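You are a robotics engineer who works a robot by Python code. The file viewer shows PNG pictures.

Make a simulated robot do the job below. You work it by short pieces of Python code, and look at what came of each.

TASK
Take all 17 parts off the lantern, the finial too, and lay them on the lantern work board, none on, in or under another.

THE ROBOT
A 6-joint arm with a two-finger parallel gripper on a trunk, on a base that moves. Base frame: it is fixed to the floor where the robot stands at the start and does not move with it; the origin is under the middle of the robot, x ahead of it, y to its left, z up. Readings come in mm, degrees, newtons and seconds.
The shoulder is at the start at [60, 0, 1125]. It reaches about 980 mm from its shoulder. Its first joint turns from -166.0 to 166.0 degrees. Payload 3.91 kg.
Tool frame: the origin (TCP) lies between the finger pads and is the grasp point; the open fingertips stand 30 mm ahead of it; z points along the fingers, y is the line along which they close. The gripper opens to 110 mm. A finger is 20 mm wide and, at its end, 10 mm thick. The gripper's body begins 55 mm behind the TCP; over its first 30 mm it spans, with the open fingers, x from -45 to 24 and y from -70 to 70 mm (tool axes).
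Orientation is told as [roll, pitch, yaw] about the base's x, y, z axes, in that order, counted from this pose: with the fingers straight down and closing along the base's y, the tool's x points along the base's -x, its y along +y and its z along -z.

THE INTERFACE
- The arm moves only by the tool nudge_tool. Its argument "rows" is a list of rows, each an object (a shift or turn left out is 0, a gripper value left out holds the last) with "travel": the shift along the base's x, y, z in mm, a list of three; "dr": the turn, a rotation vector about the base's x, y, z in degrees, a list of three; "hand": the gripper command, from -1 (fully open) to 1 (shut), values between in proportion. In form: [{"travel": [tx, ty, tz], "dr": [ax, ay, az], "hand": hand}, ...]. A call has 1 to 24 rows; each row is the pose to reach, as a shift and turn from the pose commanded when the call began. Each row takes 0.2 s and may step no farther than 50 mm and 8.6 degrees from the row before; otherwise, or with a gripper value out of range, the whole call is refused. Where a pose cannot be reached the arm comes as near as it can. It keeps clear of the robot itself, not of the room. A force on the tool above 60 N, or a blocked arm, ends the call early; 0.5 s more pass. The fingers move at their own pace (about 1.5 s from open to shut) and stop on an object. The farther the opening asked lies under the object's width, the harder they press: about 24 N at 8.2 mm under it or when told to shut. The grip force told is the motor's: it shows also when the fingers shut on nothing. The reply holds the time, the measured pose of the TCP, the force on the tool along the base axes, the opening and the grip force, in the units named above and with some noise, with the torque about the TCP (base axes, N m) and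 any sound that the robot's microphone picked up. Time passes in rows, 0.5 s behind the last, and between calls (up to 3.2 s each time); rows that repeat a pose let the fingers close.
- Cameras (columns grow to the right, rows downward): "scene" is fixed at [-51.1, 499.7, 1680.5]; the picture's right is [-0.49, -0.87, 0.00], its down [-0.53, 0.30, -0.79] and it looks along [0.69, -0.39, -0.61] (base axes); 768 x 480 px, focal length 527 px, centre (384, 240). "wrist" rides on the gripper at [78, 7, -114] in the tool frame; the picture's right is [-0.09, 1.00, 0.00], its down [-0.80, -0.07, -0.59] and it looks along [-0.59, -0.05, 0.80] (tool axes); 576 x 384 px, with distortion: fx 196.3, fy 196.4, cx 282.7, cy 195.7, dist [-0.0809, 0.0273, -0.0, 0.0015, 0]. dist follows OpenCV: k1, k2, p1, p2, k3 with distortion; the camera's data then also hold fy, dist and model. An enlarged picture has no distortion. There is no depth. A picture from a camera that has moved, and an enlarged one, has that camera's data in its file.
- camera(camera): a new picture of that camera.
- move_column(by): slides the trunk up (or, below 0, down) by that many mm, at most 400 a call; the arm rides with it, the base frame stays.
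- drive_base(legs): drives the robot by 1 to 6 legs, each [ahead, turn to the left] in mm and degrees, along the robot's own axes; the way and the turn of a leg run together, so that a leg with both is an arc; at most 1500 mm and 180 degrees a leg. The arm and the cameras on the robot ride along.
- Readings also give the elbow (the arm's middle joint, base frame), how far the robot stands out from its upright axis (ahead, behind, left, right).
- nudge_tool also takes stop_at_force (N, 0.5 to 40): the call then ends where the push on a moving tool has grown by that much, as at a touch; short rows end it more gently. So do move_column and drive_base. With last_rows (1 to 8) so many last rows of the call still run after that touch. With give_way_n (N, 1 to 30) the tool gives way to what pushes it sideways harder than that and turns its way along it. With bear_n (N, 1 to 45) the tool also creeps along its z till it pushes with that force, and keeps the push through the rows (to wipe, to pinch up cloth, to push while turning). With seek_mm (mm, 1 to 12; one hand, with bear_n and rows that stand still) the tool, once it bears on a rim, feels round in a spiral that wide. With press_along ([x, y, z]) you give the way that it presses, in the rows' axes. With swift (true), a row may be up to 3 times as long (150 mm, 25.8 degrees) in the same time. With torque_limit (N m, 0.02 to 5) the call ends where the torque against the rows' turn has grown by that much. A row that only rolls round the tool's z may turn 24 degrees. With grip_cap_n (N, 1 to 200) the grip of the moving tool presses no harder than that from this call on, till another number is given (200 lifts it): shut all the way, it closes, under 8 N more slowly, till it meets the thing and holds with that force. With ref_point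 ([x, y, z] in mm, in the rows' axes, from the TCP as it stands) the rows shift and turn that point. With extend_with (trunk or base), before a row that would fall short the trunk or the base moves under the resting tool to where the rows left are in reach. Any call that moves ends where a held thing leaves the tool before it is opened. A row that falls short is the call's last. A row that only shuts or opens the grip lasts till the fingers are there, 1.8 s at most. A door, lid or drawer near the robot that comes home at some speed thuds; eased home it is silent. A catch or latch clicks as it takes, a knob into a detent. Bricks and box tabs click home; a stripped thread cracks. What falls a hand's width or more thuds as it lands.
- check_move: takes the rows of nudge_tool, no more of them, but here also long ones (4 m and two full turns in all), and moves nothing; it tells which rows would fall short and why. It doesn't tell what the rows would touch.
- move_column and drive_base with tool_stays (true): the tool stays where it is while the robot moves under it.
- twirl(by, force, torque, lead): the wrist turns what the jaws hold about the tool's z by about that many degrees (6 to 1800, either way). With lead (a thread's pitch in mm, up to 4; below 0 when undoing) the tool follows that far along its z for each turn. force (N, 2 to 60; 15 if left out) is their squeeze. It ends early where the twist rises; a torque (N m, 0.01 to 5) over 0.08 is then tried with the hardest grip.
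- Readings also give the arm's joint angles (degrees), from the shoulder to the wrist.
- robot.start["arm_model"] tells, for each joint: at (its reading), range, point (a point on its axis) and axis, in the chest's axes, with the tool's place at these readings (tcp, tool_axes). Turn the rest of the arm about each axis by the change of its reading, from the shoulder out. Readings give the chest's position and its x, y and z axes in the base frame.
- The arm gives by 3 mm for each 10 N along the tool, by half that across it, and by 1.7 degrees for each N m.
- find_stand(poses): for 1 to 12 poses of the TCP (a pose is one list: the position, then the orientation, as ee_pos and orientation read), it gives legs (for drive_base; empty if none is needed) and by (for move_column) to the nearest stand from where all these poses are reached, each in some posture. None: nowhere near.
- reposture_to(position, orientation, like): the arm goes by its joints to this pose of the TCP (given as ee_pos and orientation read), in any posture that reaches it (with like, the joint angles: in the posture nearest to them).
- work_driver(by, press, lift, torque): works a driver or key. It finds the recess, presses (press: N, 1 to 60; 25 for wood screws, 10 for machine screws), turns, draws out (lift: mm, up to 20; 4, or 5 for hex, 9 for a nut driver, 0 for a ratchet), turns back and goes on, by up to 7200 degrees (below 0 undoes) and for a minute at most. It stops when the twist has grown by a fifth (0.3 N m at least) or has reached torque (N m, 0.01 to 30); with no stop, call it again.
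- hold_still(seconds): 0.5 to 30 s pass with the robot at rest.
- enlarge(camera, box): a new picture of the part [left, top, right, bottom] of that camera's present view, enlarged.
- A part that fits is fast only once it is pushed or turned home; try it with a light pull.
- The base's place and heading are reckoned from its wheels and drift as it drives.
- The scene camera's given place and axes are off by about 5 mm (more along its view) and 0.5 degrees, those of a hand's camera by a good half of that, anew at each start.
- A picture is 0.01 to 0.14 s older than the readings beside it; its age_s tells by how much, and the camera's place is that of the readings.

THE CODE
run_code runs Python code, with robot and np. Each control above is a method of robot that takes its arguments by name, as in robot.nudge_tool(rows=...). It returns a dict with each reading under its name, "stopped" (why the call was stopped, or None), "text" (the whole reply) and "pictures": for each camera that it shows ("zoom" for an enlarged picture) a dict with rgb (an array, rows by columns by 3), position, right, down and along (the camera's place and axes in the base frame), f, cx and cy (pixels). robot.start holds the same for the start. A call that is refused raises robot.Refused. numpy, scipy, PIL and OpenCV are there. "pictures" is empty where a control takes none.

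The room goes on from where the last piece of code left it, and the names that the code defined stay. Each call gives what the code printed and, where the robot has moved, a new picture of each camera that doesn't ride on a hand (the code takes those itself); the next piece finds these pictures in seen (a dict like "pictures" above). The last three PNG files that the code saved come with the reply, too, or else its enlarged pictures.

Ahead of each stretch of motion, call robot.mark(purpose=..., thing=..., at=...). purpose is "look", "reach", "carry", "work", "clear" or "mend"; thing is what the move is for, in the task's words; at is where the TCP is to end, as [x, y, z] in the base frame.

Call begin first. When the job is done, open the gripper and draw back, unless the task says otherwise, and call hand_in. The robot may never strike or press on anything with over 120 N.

Request:
begin()

```text
The code runs in /workdir/runs/start0.
time: 0.0
ee_pos: [447.0, -97.8, 1356.6]
orientation: [0.1, 0.0, 0.0]
wrist_force: [0.2, 0.4, 0.1]
ft_torque: [0.03, 0.01, 0.0]
grip_width: 110.2
gripper_force: 0.0
joint angles: [14.2, -1.3, 0.0, 91.6, 0.0, 89.7, -14.2]
elbow: [86.0, -8.0, 1525.7]
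trunk travel left (down, up): [-550.0, 60.0]
robot x, y, heading: [-2.0, 0.2, -0.1]
stands out: [494.0, 260.0, 263.0, 263.0]
chest position: [0.8, -0.6, 1125.5]
chest axes: [[1.0, 0.0, -0.0001], [0.0, 1.0, 0.0], [0.0001, 0.0, 1.0]]
at 0 s; pictures: scene
```

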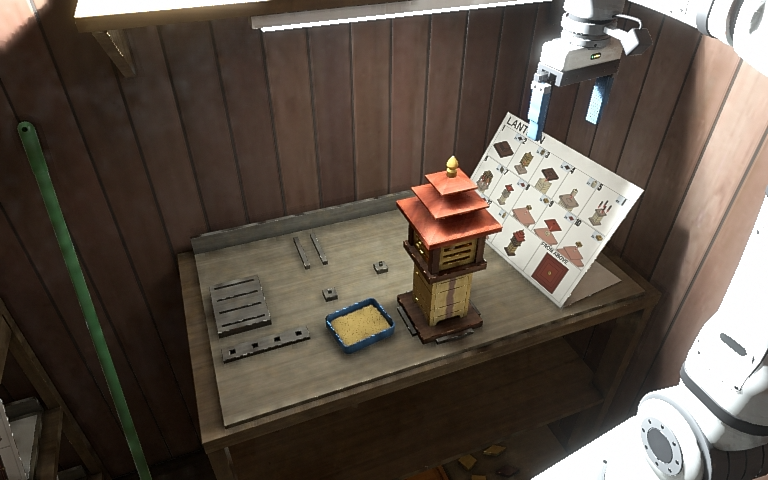

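```python
print(robot.start.keys())
for k,v in robot.start.items():
    if k not in ('pictures',): print(k, v)
from PIL import Image
def sv(p,name): Image.fromarray(p['rgb']).save(name)
r=robot.enlarge(camera='scene',box=[460,100,660,320]); sv(r['pictures']['zoom'],'a.png'); print(r['text']); print({k:v for k,v in r['pictures']['zoom'].items() if k!='rgb'}, r['pictures']['zoom']['rgb'].shape)
r=robot.enlarge(camera='scene',box=[370,145,530,355]); sv(r['pictures']['zoom'],'b.png')
r=robot.enlarge(camera='scene',box=[190,210,420,400]); sv(r['pictures']['zoom'],'c.png')
```

```text
dict_keys(['stopped', 'text', 'time', 'ee_pos', 'orientation', 'wrist_force', 'ft_torque', 'grip_width', 'gripper_force', 'joint angles', 'elbow', 'trunk travel left (down, up)', 'robot x, y, heading', 'stands out', 'chest position', 'chest axes', 'pictures', 'arm_model'])
stopped None
text time: 0.0
ee_pos: [447.0, -97.8, 1356.6]
orientation: [0.1, 0.0, 0.0]
wrist_force: [0.2, 0.4, 0.1]
ft_torque: [0.03, 0.01, 0.0]
grip_width: 110.2
gripper_force: 0.0
joint angles: [14.2, -1.3, 0.0, 91.6, 0.0, 89.7, -14.2]
elbow: [86.0, -8.0, 1525.7]
trunk travel left (down, up): [-550.0, 60.0]
robot x, y, heading: [-2.0, 0.2, -0.1]
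stands out: [494.0, 260.0, 263.0, 263.0]
chest position: [0.8, -0.6, 1125.5]
chest axes: [[1.0, 0.0, -0.0001], [0.0, 1.0, 0.0], [0.0001, 0.0, 1.0]]
time 0.0
ee_pos [447.0, -97.8, 1356.6]
orientation [0.1, 0.0, 0.0]
wrist_force [0.2, 0.4, 0.1]
ft_torque [0.03, 0.01, 0.0]
grip_width 110.2
gripper_force 0.0
joint angles [14.2, -1.3, 0.0, 91.6, 0.0, 89.7, -14.2]
elbow [86.0, -8.0, 1525.7]
trunk travel left (down, up) [-550.0, 60.0]
robot x, y, heading [-2.0, 0.2, -0.1]
stands out [494.0, 260.0, 263.0, 263.0]
chest position [0.8, -0.6, 1125.5]
chest axes [[1.0, 0.0, -0.0001], [0.0, 1.0, 0.0], [0.0001, 0.0, 1.0]]
arm_model {'at': [14.25, -1.29, 0.0, 91.61, 0.0, 89.68, -14.25], 'range': [[-164.0, 164.0], [-84.0, 118.0], [0.0, 0.0], [2.0, 147.0], [-164.0, 164.0], [-115.0, 115.0], [-172.0, 172.0]], 'point': [[59.9, 0.0, -159.8], [59.9, 0.0, 0.2], [57.3, 0.6, 120.1], [87.8, -7.1, 400.9], [202.8, -36.3, 438.1], [446.6, -98.2, 436.7], [446.6, -98.2, 366.7]], 'axis': [[0.0001, 0.0, -1.0], [0.2461, 0.9692, 0.0], [0.0, 0.0, 0.0], [0.2461, 0.9692, 0.0], [0.9692, -0.2461, -0.0056], [0.2461, 0.9692, 0.0], [0.0001, -0.0001, -1.0]], 'slides': [False, False, False, False, False, False, False], 'tcp': [446.6, -98.2, 231.7], 'tool_axes': [[-1.0, 0.0, -0.0001], [0.0, 1.0, -0.0001], [0.0001, -0.0001, -1.0]]}
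2.18 times; it has an f, cx and cy of its own
{'position': array([ -51.1,  499.7, 1680.5]), 'right': array([-0.4895, -0.872 ,  0.    ]), 'down': array([-0.5346,  0.3001, -0.79  ]), 'along': array([ 0.6889, -0.3867, -0.6131]), 'f': 1148.9, 'cx': 0.0, 'cy': 305.5, 'age_s': 0.102} (480, 768, 3)
at 0 s; pictures: a.png, b.png, c.png
```

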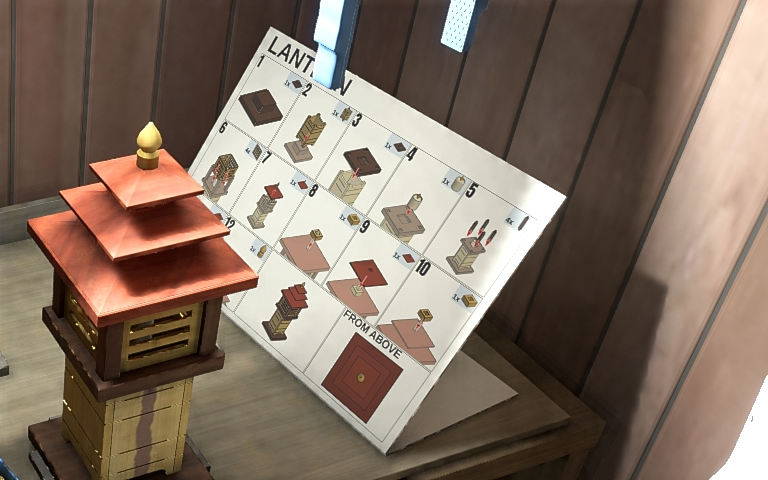

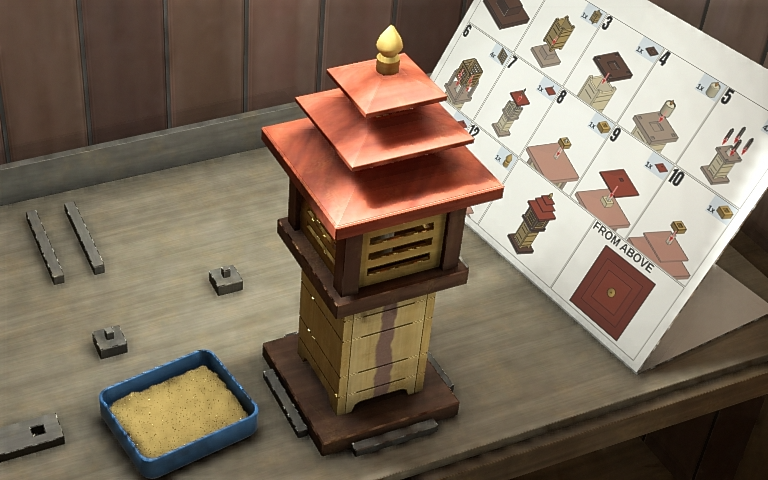

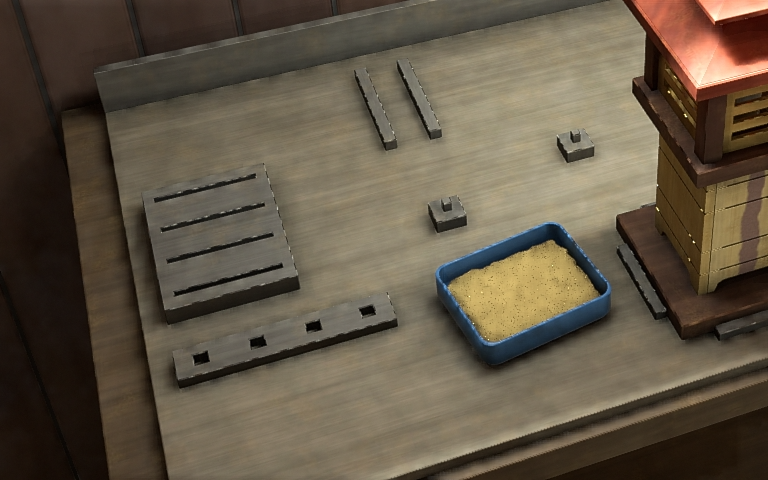

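```python
r=robot.enlarge(camera='scene',box=[470,120,590,195]); sv(r['pictures']['zoom'],'a.png')
r=robot.enlarge(camera='scene',box=[530,160,650,245]); sv(r['pictures']['zoom'],'b.png')
r=robot.enlarge(camera='scene',box=[470,190,610,300]); sv(r['pictures']['zoom'],'c.png')
```

```text
at 0 s; pictures: a.png, b.png, c.png
```

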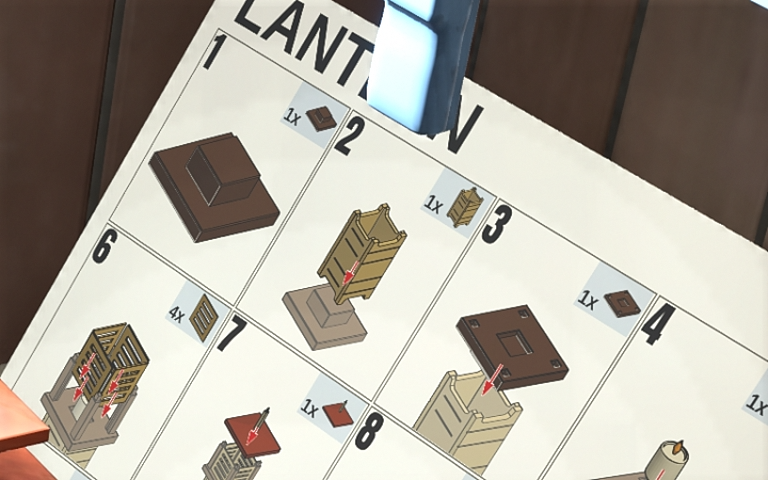

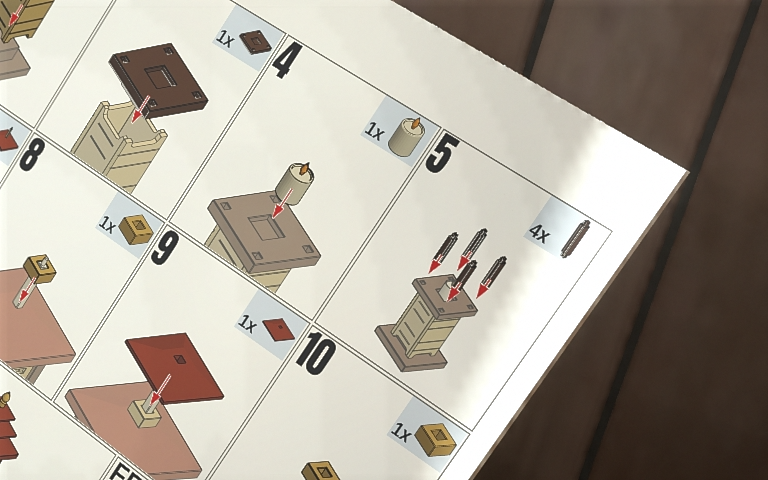

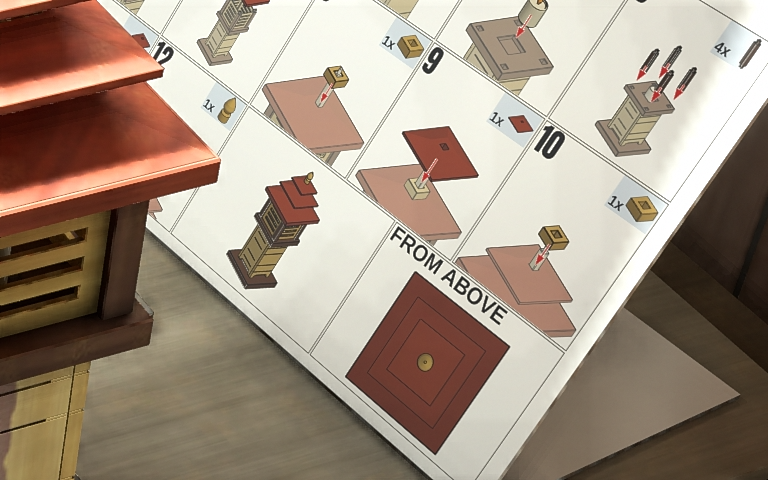

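```python
r=robot.enlarge(camera='scene',box=[385,150,515,250]); sv(r['pictures']['zoom'],'a.png')
r=robot.enlarge(camera='scene',box=[380,225,510,350]); sv(r['pictures']['zoom'],'b.png')
r=robot.camera(camera='wrist'); sv(r['pictures']['wrist'],'c.png'); print({k:v for k,v in r['pictures']['wrist'].items() if k!='rgb'})
```

```text
{'position': array([ 365.8,  -90.7, 1468.9]), 'right': array([8.820e-02, 9.961e-01, 4.000e-04]), 'down': array([ 0.8006, -0.0711,  0.595 ]), 'along': array([ 0.5928, -0.0521, -0.8037]), 'f': 196.3, 'cx': 282.7, 'cy': 195.7, 'fy': 196.4, 'dist': array([-0.0809,  0.0273, -0.    ,  0.0015,  0.    ]), 'model': 'radial', 'age_s': 0.119}
at 0 s; pictures: a.png, b.png, c.png
```

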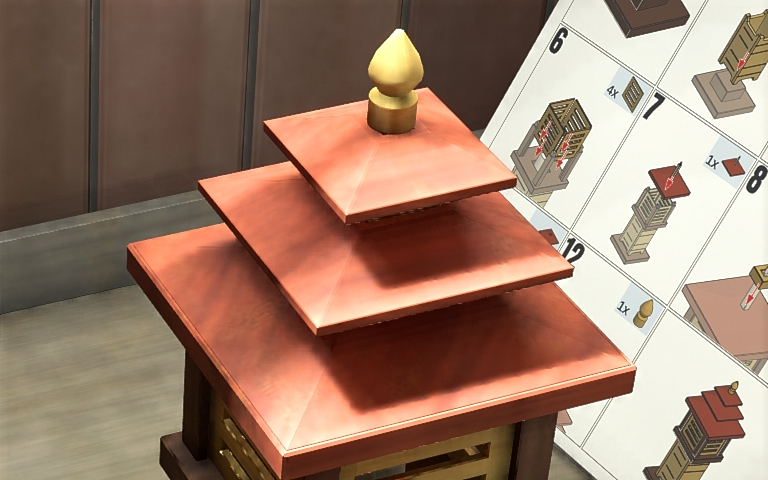

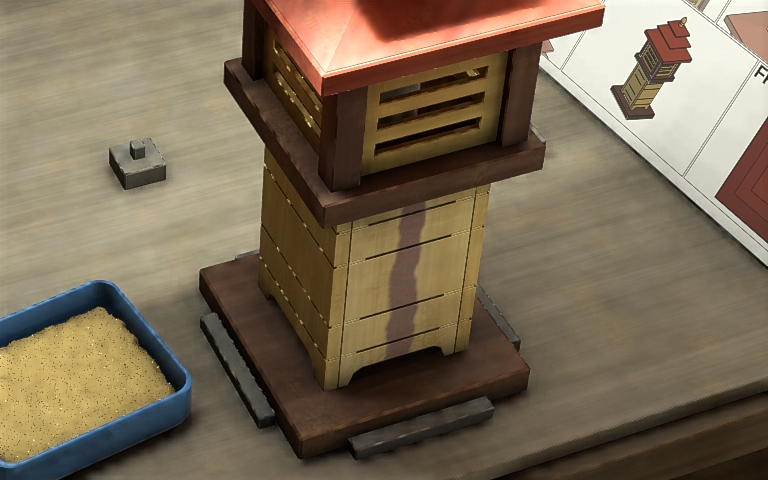

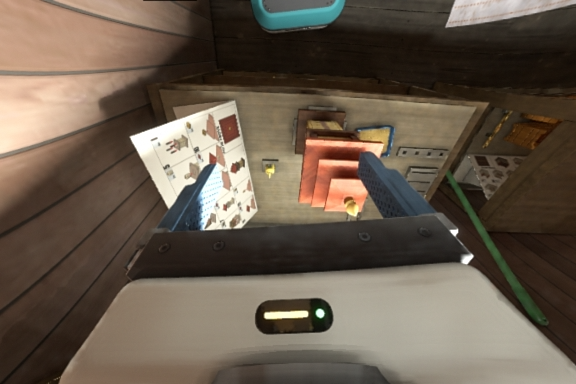

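```python
r=robot.enlarge(camera='wrist',box=[250,95,400,225]); sv(r['pictures']['zoom'],'a.png'); W1=r['pictures']['zoom']; print(r['text'],{k:v for k,v in W1.items() if k!='rgb'},W1['rgb'].shape)
r=robot.enlarge(camera='wrist',box=[120,85,300,235]); sv(r['pictures']['zoom'],'b.png'); W2=r['pictures']['zoom']
r=robot.enlarge(camera='wrist',box=[340,85,500,225]); sv(r['pictures']['zoom'],'c.png'); W3=r['pictures']['zoom']
```

```text
2.85 times; it has an f, cx and cy of its own {'position': array([ 365.8,  -90.7, 1468.9]), 'right': array([8.820e-02, 9.961e-01, 4.000e-04]), 'down': array([ 0.8006, -0.0711,  0.595 ]), 'along': array([ 0.5928, -0.0521, -0.8037]), 'f': 558.5, 'cx': 162.1, 'cy': 298.2, 'age_s': 0.119} (384, 576, 3)
at 0 s; pictures: a.png, b.png, c.png
```

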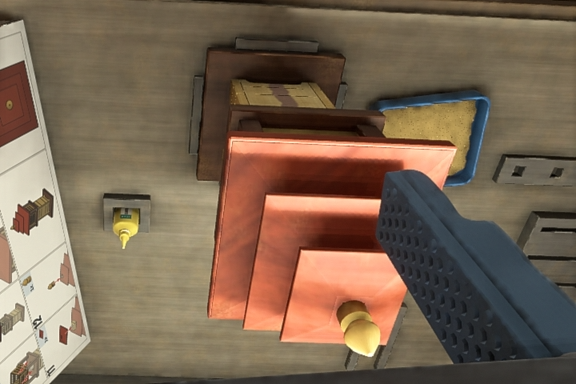

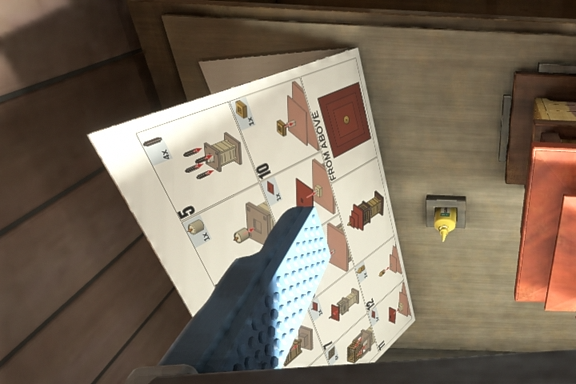

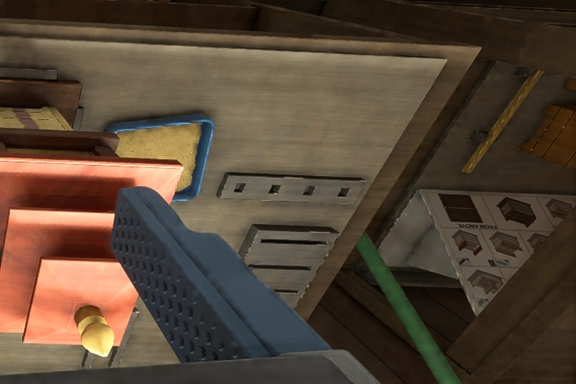

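```python
import cv2, pickle, os
from scipy.spatial.transform import Rotation as Rot
from PIL import Image, ImageDraw
np.set_printoptions(precision=1,suppress=True,linewidth=160)
def ray(p,u,v):
    if 'dist' in p and p.get('dist') is not None and np.any(p['dist']):
        K=np.array([[p['f'],0,p['cx']],[0,p.get('fy',p['f']),p['cy']],[0,0,1]])
        x,y=cv2.undistortPointsIter(np.array([[[u,v]]],float),K,np.array(p['dist'],float),None,None,(3,100,1e-9))[0,0]
    else: x,y=(u-p['cx'])/p['f'],(v-p['cy'])/p['f']
    d=np.array(p['along'])+x*np.array(p['right'])+y*np.array(p['down'])
    return np.array(p['position'],float),d/np.linalg.norm(d)
def proj(p,P):
    P=np.atleast_2d(np.array(P,float))-p['position']
    c=np.stack([P@p['right'],P@p['down'],P@p['along']],1)
    if 'dist' in p and p.get('dist') is not None and np.any(p['dist']):
        K=np.array([[p['f'],0,p['cx']],[0,p.get('fy',p['f']),p['cy']],[0,0,1]])
        return cv2.projectPoints(c,np.zeros(3),np.zeros(3),K,np.array(p['dist'],float))[0][:,0]
    return np.stack([p['cx']+p['f']*c[:,0]/c[:,2],p['cy']+p['f']*c[:,1]/c[:,2]],1)
def onz(p,u,v,z):
    o,d=ray(p,u,v); return o+d*(z-o[2])/d[2]
def tri(*obs):
    A=np.zeros((3,3));b=np.zeros(3);R=[]
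    for p,u,v in obs:
        o,d=ray(p,u,v);M=np.eye(3)-np.outer(d,d);A+=M;b+=M@o;R.append((o,M))
    X=np.linalg.solve(A,b)
    return X,[round(float(np.linalg.norm(M@(X-o))),1) for o,M in R]
def zoom(cam,box,name=None):
    p=robot.enlarge(camera=cam,box=[float(b) for b in box])['pictures']['zoom']
    if name: sv(p,name)
    return p
S1=zoom('scene',[385,150,515,250]); S2=zoom('scene',[380,225,510,350]); S3=zoom('scene',[190,210,420,400]); S0=robot.start['pictures']['scene']
W0=robot.camera(camera='wrist')['pictures']['wrist']
print('roof1 near-left',tri((S1,283,457),(W1,456,146)))
print('roof1 near-right',tri((S1,636,368),(W1,229,137)))
print('roof2 NL',tri((S1,316,329),(W1,382,199)))
print('roof2 NR',tri((S1,574,266),(W1,265,195)))
print('roof3 NR',tri((S1,516,178),(W1,300,248)))
print('roof3 FR',tri((S1,428,88),(W1,280,341)))
print('finial tip',tri((S1,401,30),(W1,368,352)))
print('base NR',tri((S2,529,368),(W1,207,47)))
print('base NL',tri((S2,301,440),(W1,345,54)))
print('board NL',tri((S0,224,424),(W3,447,59)))
print('strip',tri((S3,201,358),(W3,345,191)), tri((S3,367,311),(W3,240,186)))
```

```text
roof1 near-left (array([ 520.7,   88. , 1122.5]), [3.8, 3.8])
roof1 near-right (array([ 502.3,  -57.4, 1121.4]), [4.1, 4.1])
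roof2 NL (array([ 555.7,   45.4, 1135. ]), [11.2, 11.2])
roof2 NR (array([ 525.7,  -40. , 1159.1]), [3.5, 3.5])
roof3 NR (array([ 545.7,  -24.1, 1190.7]), [3.4, 3.4])
roof3 FR (array([ 615.3,  -33.8, 1190.9]), [2.2, 2.2])
finial tip (array([ 584.6,    5.1, 1240.4]), [2.8, 2.8])
base NR (array([504.3, -53.7, 878.4]), [7.3, 7.3])
base NL (array([522.1,  82.2, 878.4]), [6.2, 6.2])
board NL (array([538.2, 482. , 865.3]), [6.4, 6.4])
strip (array([682. , 424.1, 875.3]), [4.4, 4.4]) (array([665.5, 293.1, 872.9]), [5.2, 5.2])
at 0 s; pictures: 014_zoom.png, 015_zoom.png, 016_zoom.png
```

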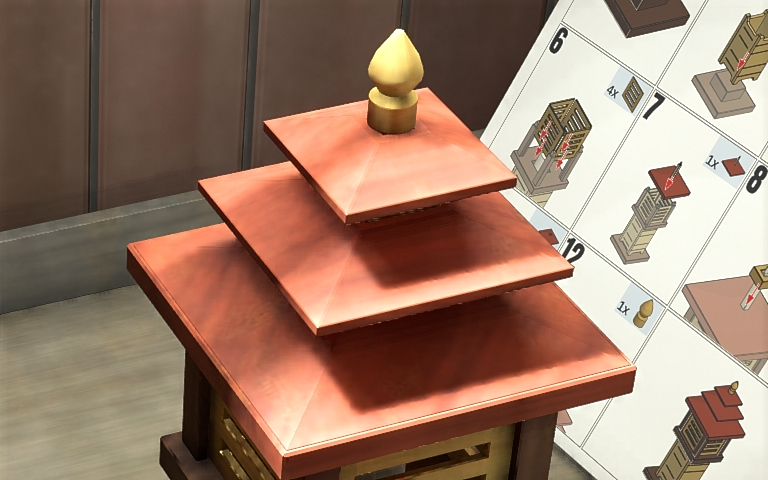

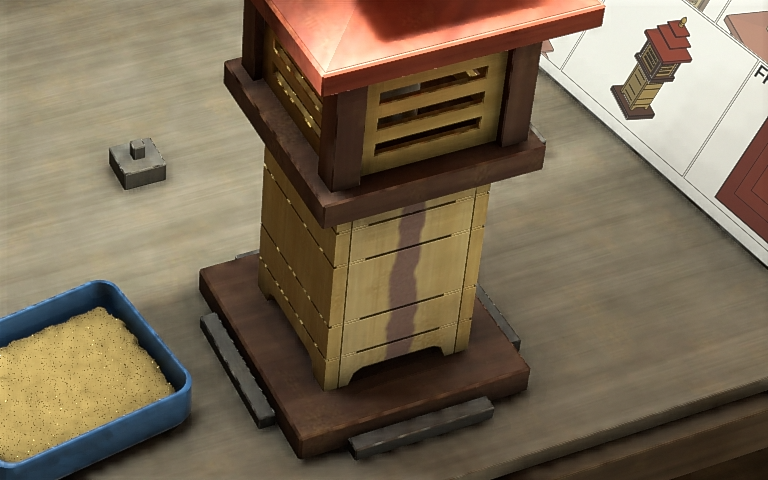

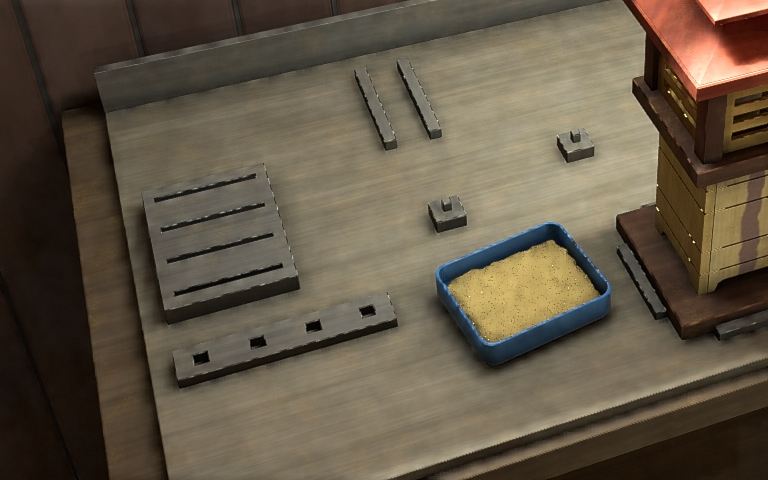

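```python
def topview(p,z,x0,x1,y0,y1,s=1.0,grid=50):
    # image: up = +x, left = +y
    H=int((x1-x0)*s);Wd=int((y1-y0)*s)
    xs=x1-(np.arange(H)+.5)/s; ys=y1-(np.arange(Wd)+.5)/s
    X,Y=np.meshgrid(xs,ys,indexing='ij')
    uv=proj(p,np.stack([X.ravel(),Y.ravel(),np.full(X.size,z)],1)).reshape(H,Wd,2).astype(np.float32)
    im=cv2.remap(p['rgb'],uv[...,0],uv[...,1],cv2.INTER_CUBIC)
    im=Image.fromarray(im);d=ImageDraw.Draw(im,'RGBA')
    if grid:
        for x in range(int(np.ceil(x0/grid)*grid),int(x1),grid):
            d.line([(0,(x1-x)*s),(Wd,(x1-x)*s)],fill=(0,255,255,70));d.text((2,(x1-x)*s),str(x),fill=(255,255,0))
        for y in range(int(np.ceil(y0/grid)*grid),int(y1),grid):
            d.line([((y1-y)*s,0),((y1-y)*s,H)],fill=(0,255,255,70));d.text(((y1-y)*s+2,2),str(y),fill=(255,255,0))
    return im
SB=zoom('scene',[170,150,670,462])
topview(SB,863,350,1100,-500,600,1.0).save('a.png')
topview(W0,863,350,1100,-500,600,1.0).save('b.png')
ims=[]
for box in ([508,160,556,190],[540,175,588,205],[585,195,633,225],[470,165,518,195]):
    ims.append(zoom('scene',box)['rgb'])
print([i.shape for i in ims])
Image.fromarray(np.vstack([np.hstack(ims[:2]),np.hstack(ims[2:])])).save('c.png')
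```

```text
[(480, 768, 3), (480, 768, 3), (480, 768, 3), (480, 768, 3)]
at 0 s; pictures: a.png, b.png, c.png
```

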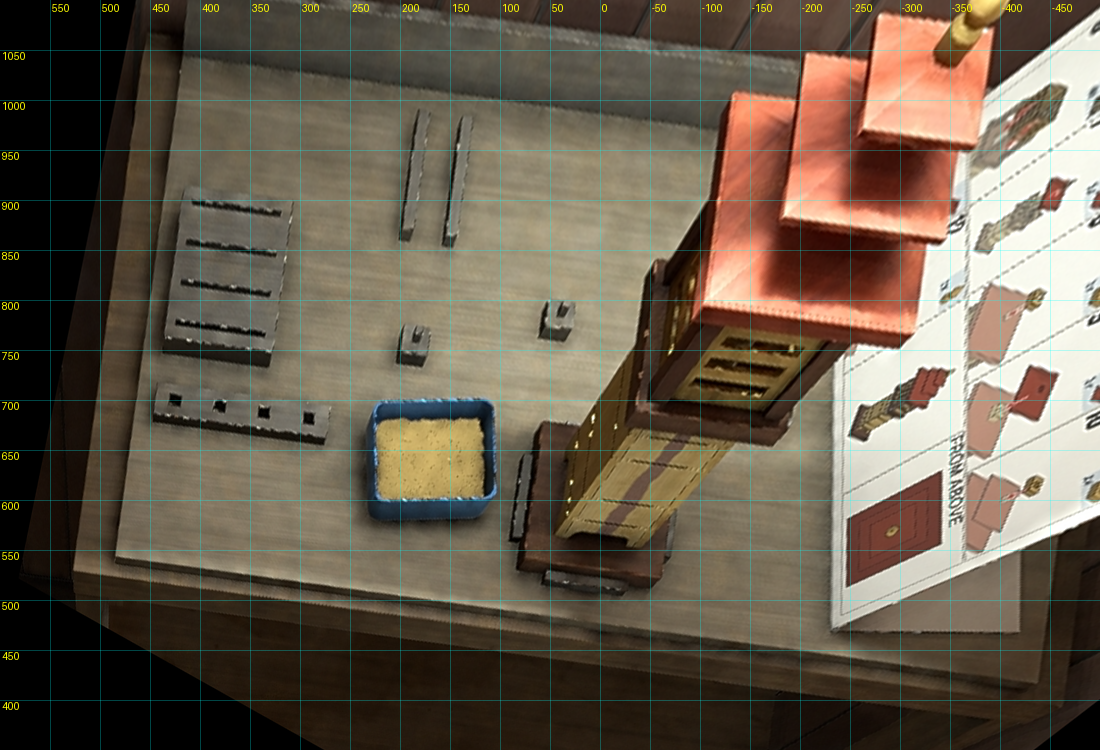

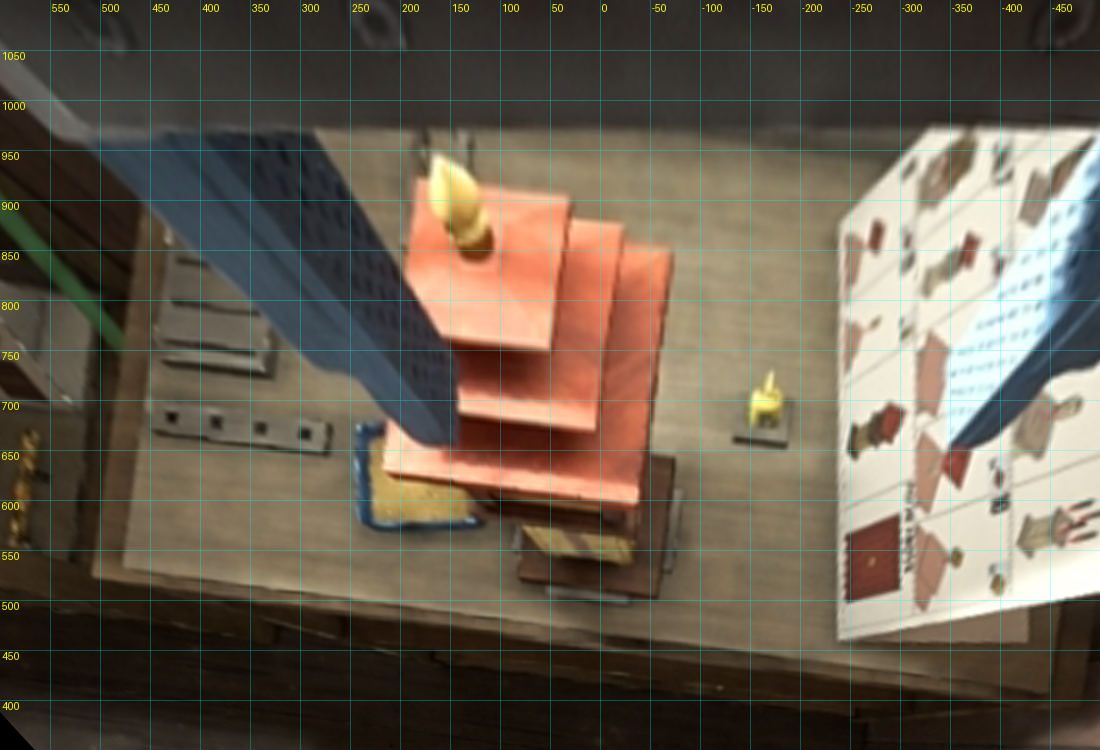

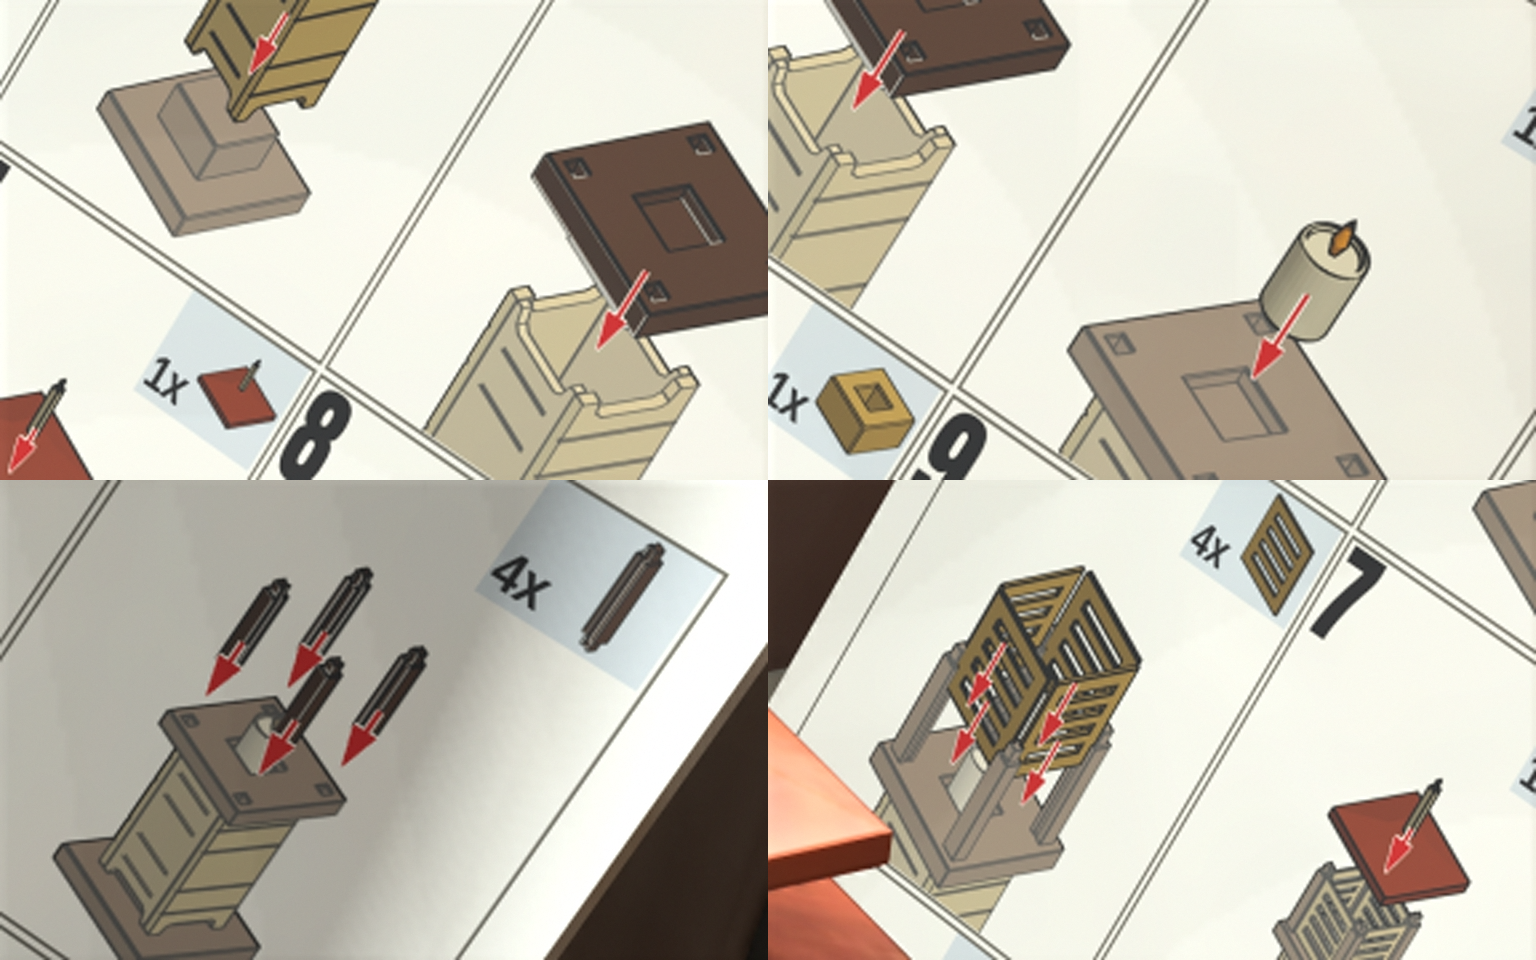

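```python
SG=zoom('scene',[510,60,630,145],'a.png')
WB=zoom('wrist',[160,0,440,130],'b.png')
WT=zoom('wrist',[190,140,290,235]); im=Image.fromarray(WT['rgb']).rotate(90,expand=True); im.save('c.png')
print(robot.find_stand(poses=[[893,365,950,0,0,83],[583,5,1330,0,0,-7],[583,5,990,0,0,-7],[560,-150,890,0,0,-7]]))
for P in ([893,365,950],[780,380,950],[600,440,890],[800,0,890],[820,0,890],[850,0,890],[880,0,890]):
    r=robot.check_move(rows=[{'travel':list(np.array(P)-[447,-97.8,1356.6])}]); print(P,r['text'])
```

```text
{'stopped': None, 'text': 'legs: [[0.0, 56.3], [270.4, 0.0], [0.0, -56.3]]\nby: 0.0', 'legs': [[0.0, 56.3], [270.4, 0.0], [0.0, -56.3]], 'by': 0.0, 'pictures': {}}
[893, 365, 950] would fall short: row 1 (row 1: the arm is stretched; short by 189.0 mm and 0.0 degrees; no clear posture reaches the last pose from here; it does with the base 300.0 mm ahead and 0.0 to the left; with extend_with the robot looks for a place from which the rows are in reach)
[780, 380, 950] would fall short: row 1 (row 1: the arm is stretched; short by 55.0 mm and 0.0 degrees; no clear posture reaches the last pose from here; it does with the base 200.0 mm ahead and 0.0 to the left; it does with the tool turned by [21.0, -21.0, 0.0] degrees about the base axes; with extend_with the robot looks for a place from which the rows are in reach)
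[600, 440, 890] every row is in reach
[800, 0, 890] every row is in reach
[820, 0, 890] every row is in reach
[850, 0, 890] would fall short: row 1 (row 1: the arm is stretched; short by 24.0 mm and 0.0 degrees; no clear posture reaches the last pose from here; it does with the base 100.0 mm ahead and 0.0 to the left; it does with the tool turned by [0.0, -30.0, 0.0] degrees about the base axes; with extend_with the robot looks for a place from which the rows are in reach)
[880, 0, 890] would fall short: row 1 (row 1: the arm is stretched; short by 67.0 mm and 0.0 degrees; no clear posture reaches the last pose from here; it does with the base 200.0 mm ahead and 0.0 to the left; it does with the tool turned by [0.0, -30.0, 0.0] degrees about the base axes; with extend_with the robot looks for a place from which the rows are in reach)
at 0 s; pictures: scene, a.png, b.png, c.png
```

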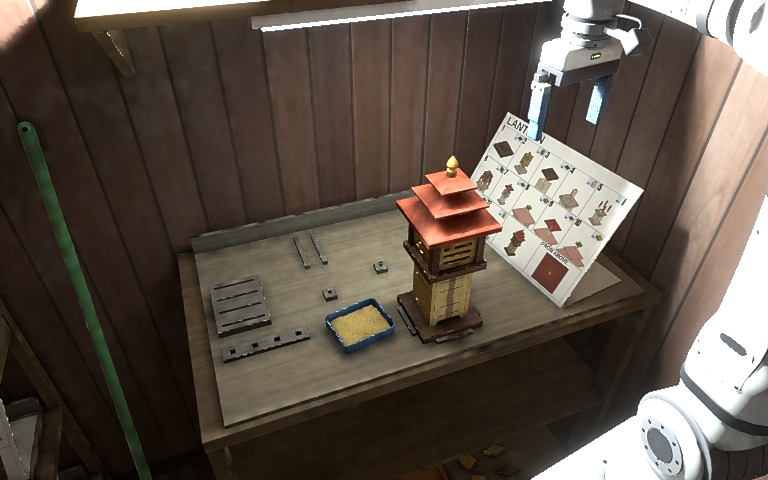

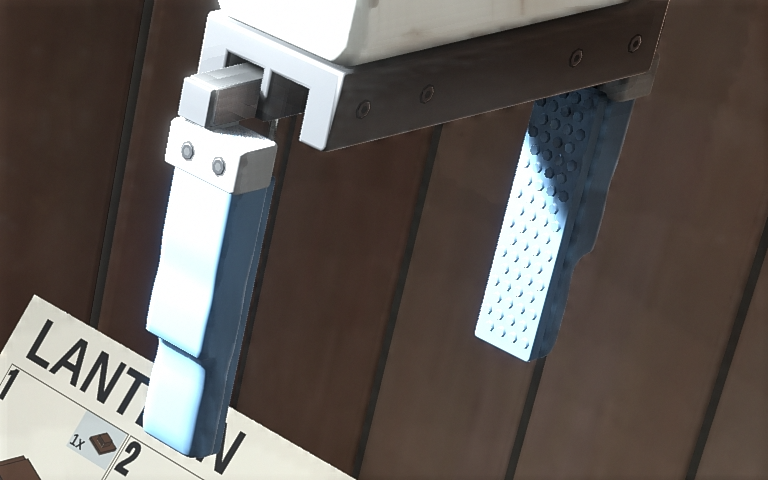

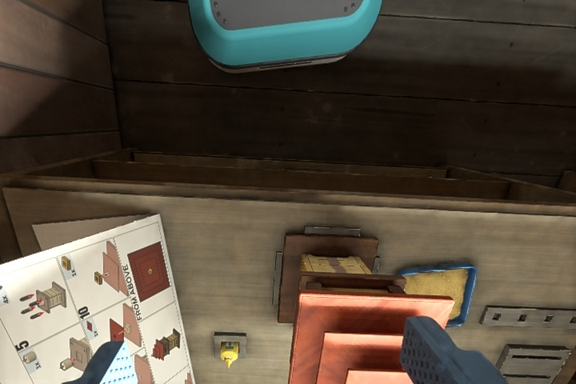

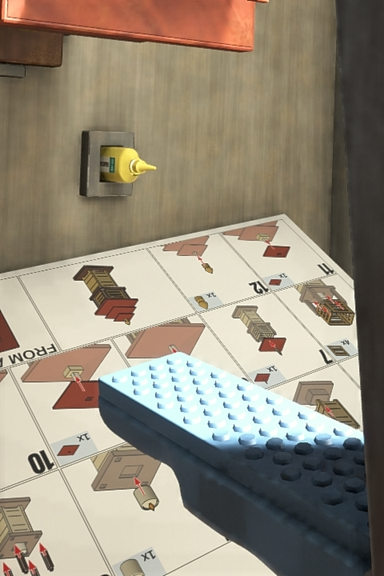

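```python
print(proj(SG,[[457,-152.8,1326.6],[437,-152.8,1326.6],[457,-32.8,1326.6],[437,-32.8,1326.6]]))
print(proj(WT,[[437,-152.8,1326.6],[457,-152.8,1326.6]]))
print(proj(W1,[[437,-42.8,1326.6],[457,-42.8,1326.6]]))
print(proj(W2,[[437,-152.8,1326.6],[457,-152.8,1326.6]]))
for z in (150,250,300):
    print(z,[onz(WB,u,v,z) for u,v in ((190,0),(200,40),(222,68),(285,65),(345,58),(372,28),(381,0))])
A=zoom('scene',[420,150,484,190]); B=zoom('scene',[390,180,510,255]);  C=zoom('scene',[395,225,495,290])
sv(A,'a.png');sv(B,'b.png');sv(C,'c.png')
```

```text
[[495.9 334.7]
 [552.  362.5]
 [163.2 432.3]
 [216.6 463.6]]
[[191.6 112.6]
 [218.2 192.6]]
[[357.6 185.6]
 [349.6 247.5]]
[[310.9 214.9]
 [327.1 263.9]]
150 [array([ 116.2, -223.7,  150. ]), array([ 188.1, -211.7,  150. ]), array([ 245.8, -163.7,  150. ]), array([254.4,   0.5, 150. ]), array([254.5, 155.4, 150. ]), array([204.3, 219.5, 150. ]), array([156.9, 236.5, 150. ])]
250 [array([ 135.2, -213.6,  250. ]), array([ 201.5, -202.6,  250. ]), array([ 254.9, -158.2,  250. ]), array([262.9,  -6.4, 250. ]), array([263. , 136.7, 250. ]), array([216.6, 196. , 250. ]), array([172.8, 211.7, 250. ])]
300 [array([ 144.6, -208.5,  300. ]), array([ 208.3, -198. ,  300. ]), array([ 259.5, -155.4,  300. ]), array([267.1,  -9.9, 300. ]), array([267.2, 127.4, 300. ]), array([222.7, 184.2, 300. ]), array([180.7, 199.3, 300. ])]
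at 0 s; pictures: a.png, b.png, c.png
```

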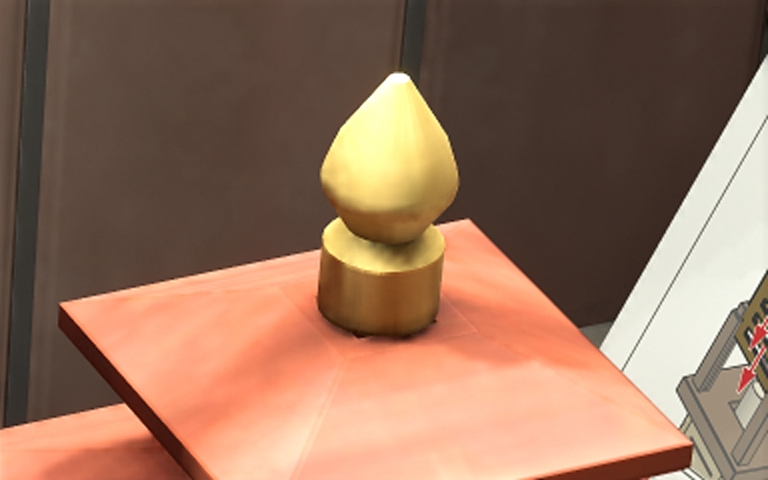

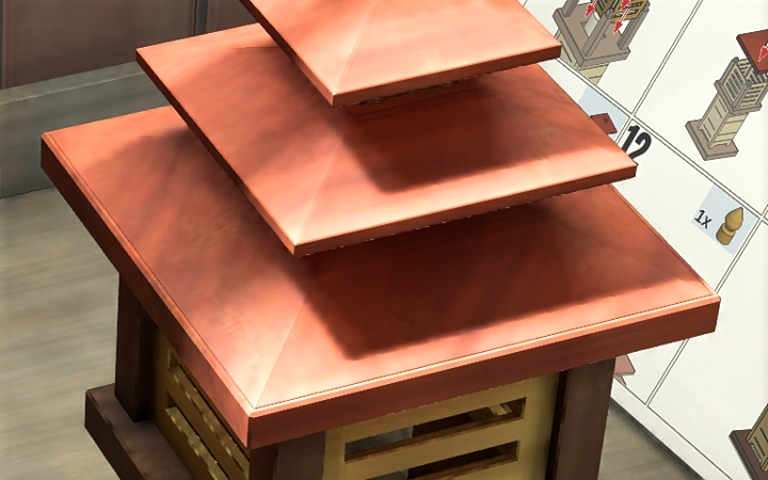

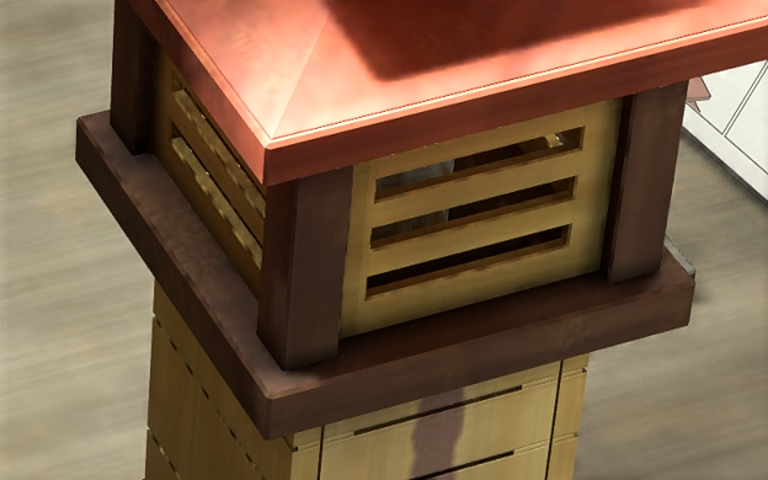

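```python
from scipy.optimize import least_squares
def corr(p,c):
    R=np.stack([p['right'],p['down'],p['along']],1)
    U,_,Vt=np.linalg.svd(R);R=U@Vt
    q=dict(p); R2=R@Rot.from_rotvec(np.radians(c[3:6])).as_matrix()
    q['position']=np.array(p['position'])+R@c[:3]; q['right'],q['down'],q['along']=R2.T
    return q
SGN={'NL':(-1,1),'NR':(-1,-1),'FL':(1,1),'FR':(1,-1),'C':(0,0)}
P0=dict(cx=583,cy=5,yaw=-7.2,r1=73,r1t=1122,r1b=1110,r2=52,r2t=1158,r2b=1154,r3=36,r3t=1190,r3b=1186,tip=1240,pl=62,plt=1035,plb=1020,po=52,pi=36,ba=69,bat=878,bab=863,bo=40,zero=0)
def L2B(P,u,v,z):
    a=np.radians(P['yaw']);return np.array([P['cx']+u*np.cos(a)-v*np.sin(a),P['cy']+u*np.sin(a)+v*np.cos(a),z])
def cor(c,h,z): return lambda P: L2B(P,SGN[c][0]*P[h],SGN[c][1]*P[h],P[z])
def gen(su,hu,sv_,hv,z): return lambda P: L2B(P,su*P[hu],sv_*P[hv],P[z])
def fix(X): return lambda P: np.array(X,float)
OBS=[]
def ob(p,cam,f,u,v,s=1.5): OBS.append((p,cam,f,np.array([u,v],float),s))
for c,h,z,u,v in [('FL','r1','r1t',41,133),('NL','r1','r1t',249,416),('NR','r1','r1t',720,298),('FL','r1','r1b',41,165),('NL','r1','r1b',249,449),('NR','r1','r1b',716,331),('FL','r2','r2t',136,49),('NL','r2','r2t',296,244),('NR','r2','r2t',637,164),('NL','r2','r2b',296,256),('NR','r2','r2b',635,175),('NL','r3','r3t',333,95),('NR','r3','r3t',561,45),('NL','r3','r3b',333,106)]: ob(B,'s',cor(c,h,z),u,v)
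for c,h,z,u,v in [('FL','r3','r3t',59,303),('FR','r3','r3t',469,219),('NR','r3','r3t',692,446),('C','zero','tip',400,75)]: ob(A,'s',cor(c,h,z),u,v,3)
for c,h,z,u,v in [('FL','pl','plt',77,118),('NL','pl','plt',270,400),('NR','pl','plt',695,277),('FL','pl','plb',76,160),('NL','pl','plb',268,440),('NR','pl','plb',690,323),('NL','po','plt',282,371),('NR','po','plt',660,272),('FL','po','plt',111,128)]: ob(C,'s',cor(c,h,z),u,v,2)
ob(C,'s',gen(-1,'po',1,'pi','plt'),339,358,2);ob(C,'s',gen(-1,'pi',1,'po','plt'),257,335,2);ob(C,'s',gen(-1,'po',-1,'pi','plt'),611,282,2);ob(C,'s',gen(1,'pi',1,'po','plt'),133,156,2)
for c,h,z,u,v in [('FL','ba','bat',200,268),('NL','ba','bat',301,440),('NR','ba','bat',529,368),('NL','ba','bab',301,459),('NR','ba','bab',528,388),('NL','bo','bat',325,391),('NR','bo','bat',466,349),('FL','bo','bat',259,286)]: ob(S2,'s',cor(c,h,z),u,v,2)
for c,h,z,u,v in [('NR','r1','r1t',229,137),('NL','r1','r1t',456,146),('FR','r1','r1t',207,317),('NR','r2','r2t',265,195),('FR','r2','r2t',243,329),('NR','r3','r3t',300,248),('FR','r3','r3t',280,341),('NR','ba','bat',207,47),('NL','ba','bat',345,54),('FR','ba','bat',196,180)]: ob(W1,'w',cor(c,h,z),u,v,1.2)
ob(SG,'s',fix([457,-152.8,1326.6]),474,334,4);ob(SG,'s',fix([437,-152.8,1326.6]),528,362,4)
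def solve():
    global P,CS,CW
    keys=[k for k in P0 if k!='zero']
    def res(x):
        P=dict(zip(keys,x[12:]));P['zero']=0
        r=[x[:3]/[4,4,6],x[3:6]/0.4,x[6:9]/2.5,x[9:12]/0.25]
        cache={}
        for p,cam,f,uv,s in OBS:
            if id(p) not in cache: cache[id(p)]=corr(p,x[:6] if cam=='s' else x[6:12])
            r.append((proj(cache[id(p)],f(P))[0]-uv)/s)
        return np.concatenate(r)
    s=least_squares(res,np.r_[np.zeros(12),[P0[k] for k in keys]])
    sd=np.sqrt(np.diag(np.linalg.pinv(s.jac.T@s.jac)))
    CS,CW=s.x[:6],s.x[6:12];P=dict(zip(keys,s.x[12:]));P['zero']=0
    print('CS',np.round(CS,2).tolist(),'CW',np.round(CW,2).tolist(),'rms',np.sqrt(np.mean(s.fun**2)))
    print({k:(round(P[k],1),round(e,1)) for k,e in zip(keys,sd[12:])})
    return s
s=solve(); print(s.fun[12:].reshape(-1,2).T)
```

```text
CS [2.86, -0.62, -5.52, -0.16, 0.11, -0.08] CW [1.86, -1.06, 2.81, -0.26, 0.14, 0.26] rms 0.5947712670357685
{'cx': (np.float64(580.0), np.float64(2.8)), 'cy': (np.float64(4.9), np.float64(1.9)), 'yaw': (np.float64(-7.7), np.float64(0.2)), 'r1': (np.float64(72.5), np.float64(0.6)), 'r1t': (np.float64(1125.4), np.float64(2.9)), 'r1b': (np.float64(1114.0), np.float64(3.0)), 'r2': (np.float64(52.0), np.float64(0.4)), 'r2t': (np.float64(1162.7), np.float64(2.6)), 'r2b': (np.float64(1158.9), np.float64(2.6)), 'r3': (np.float64(34.4), np.float64(0.3)), 'r3t': (np.float64(1194.8), np.float64(2.4)), 'r3b': (np.float64(1191.5), np.float64(2.4)), 'tip': (np.float64(1244.3), np.float64(2.1)), 'pl': (np.float64(60.6), np.float64(0.5)), 'plt': (np.float64(1034.3), np.float64(3.6)), 'plb': (np.float64(1019.5), np.float64(3.7)), 'po': (np.float64(53.8), np.float64(0.5)), 'pi': (np.float64(38.9), np.float64(0.4)), 'ba': (np.float64(68.7), np.float64(0.6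)), 'bat': (np.float64(880.1), np.float64(4.9)), 'bab': (np.float64(864.8), np.float64(5.1)), 'bo': (np.float64(42.7), np.float64(0.6))}
[[ 0.3  1.7  1.  -0.1  0.1 -0.1  0.3 -0.3 -0.2 -0.9 -0.1  0.5  0.3 -0.1 -0.1 -0.4  0.2 -0.5  0.1  0.1  0.5 -0.1 -0.5 -0.4  0.6 -0.3 -0.3 -1.2  0.4 -1.1 -0.1
  -0.4  0.1  1.4 -0.6  0.3 -0.1  0.1  0.2 -0.1  0.3  0.4  0.3 -0.3 -0.1 -0.5  0.1  0.3 -0.1 -0.2  0.1]
 [ 0.7 -0.  -0.3  0.4  0.1 -0.6 -0.3  0.2 -0.3 -0.1  0.   0.4 -0.1 -0.   0.5  0.  -0.7 -0.  -0.8 -1.8  1.6 -0.5  0.1  0.3  0.7 -0.7 -1.4 -0.   0.5  1.1  0.6
   0.2 -0.2  0.2  0.1 -0.1  0.2 -0.2  0.3 -0.4 -0.1  0.1 -0.6 -0.5  0.8 -0.6  1.6  1.  -1.1  0.2  0.2]]
at 0 s; pictures: none, as the robot has not moved
```

```python
def cs(p): return corr(p,CS)
def cw(p): return corr(p,CW)
def LB(u,v,z): return L2B(P,u,v,z)
def BL(X):
    a=np.radians(P['yaw']);d=np.array(X[:2])-[P['cx'],P['cy']]
    return np.array([d[0]*np.cos(a)+d[1]*np.sin(a),-d[0]*np.sin(a)+d[1]*np.cos(a),X[2]])
def lview(p,z,u0,u1,v0,v1,s=1.0,grid=50,rects=()):
    H=int((u1-u0)*s);Wd=int((v1-v0)*s)
    us=u1-(np.arange(H)+.5)/s; vs=v1-(np.arange(Wd)+.5)/s
    U,V=np.meshgrid(us,vs,indexing='ij')
    X=LB(U.ravel(),V.ravel(),np.full(U.size,z)).T
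    uv=proj(p,X).reshape(H,Wd,2).astype(np.float32)
    im=Image.fromarray(cv2.remap(p['rgb'],uv[...,0],uv[...,1],cv2.INTER_CUBIC));d=ImageDraw.Draw(im,'RGBA')
    if grid:
        for x in range(int(np.ceil(u0/grid)*grid),int(u1)+1,grid):
            d.line([(0,(u1-x)*s),(Wd,(u1-x)*s)],fill=(0,255,255,60));d.text((2,(u1-x)*s),str(x),fill=(255,255,0))
        for y in range(int(np.ceil(v0/grid)*grid),int(v1)+1,grid):
            d.line([((v1-y)*s,0),((v1-y)*s,H)],fill=(0,255,255,60));d.text(((v1-y)*s+2,2),str(y),fill=(255,255,0))
    for (n,uc,vc,du,dv) in rects:
        d.rectangle([(v1-vc-dv/2)*s,(u1-uc-du/2)*s,(v1-vc+dv/2)*s,(u1-uc+du/2)*s],outline=(255,0,255,255));d.text(((v1-vc)*s-10,(u1-uc)*s-5),n,fill=(255,255,255))
    return im
lview(cs(SB),865,-170,450,-450,540,1.3).save('a.png')
print('strip',BL(tri((cs(S3),201,358),(cw(W3),345,191))[0]), tri((cs(S3),367,311),(cw(W3),240,186)))
print('board NL',tri((cs(S0),224,424),(cw(W3),447,59)))
print('glue',[BL(onz(cw(W1),u,v,z)) for u,v,z in ((104,194,865),(151,195,865),(103,232,880),(149,233,880))])
print('card',[BL(onz(cw(W2),u,v,865)) for u,v in ((358,48),(415,320))], BL(tri((cs(S0),643,189),(cw(W2),87,135))[0]))
RK=zoom('scene',[200,270,320,365],'b.png')
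RL=zoom('scene',[280,225,400,310],'c.png')
```

```text
strip [ 44.6 428.7 875.7] (array([664.4, 292.5, 874. ]), [0.1, 0.1])
board NL (array([538.8, 482.4, 864.2]), [1.0, 1.0])
glue [array([  99.5, -174. ,  865. ]), array([  98.5, -118.6,  865. ]), array([ 142.2, -174.8,  880. ]), array([ 141.3, -119.5,  880. ])]
card [array([ -83.7, -249.5,  865. ]), array([ 329.5, -197.5,  865. ])] [ -68.1 -394.4 1127. ]
at 0 s; pictures: a.png, b.png, c.png
```

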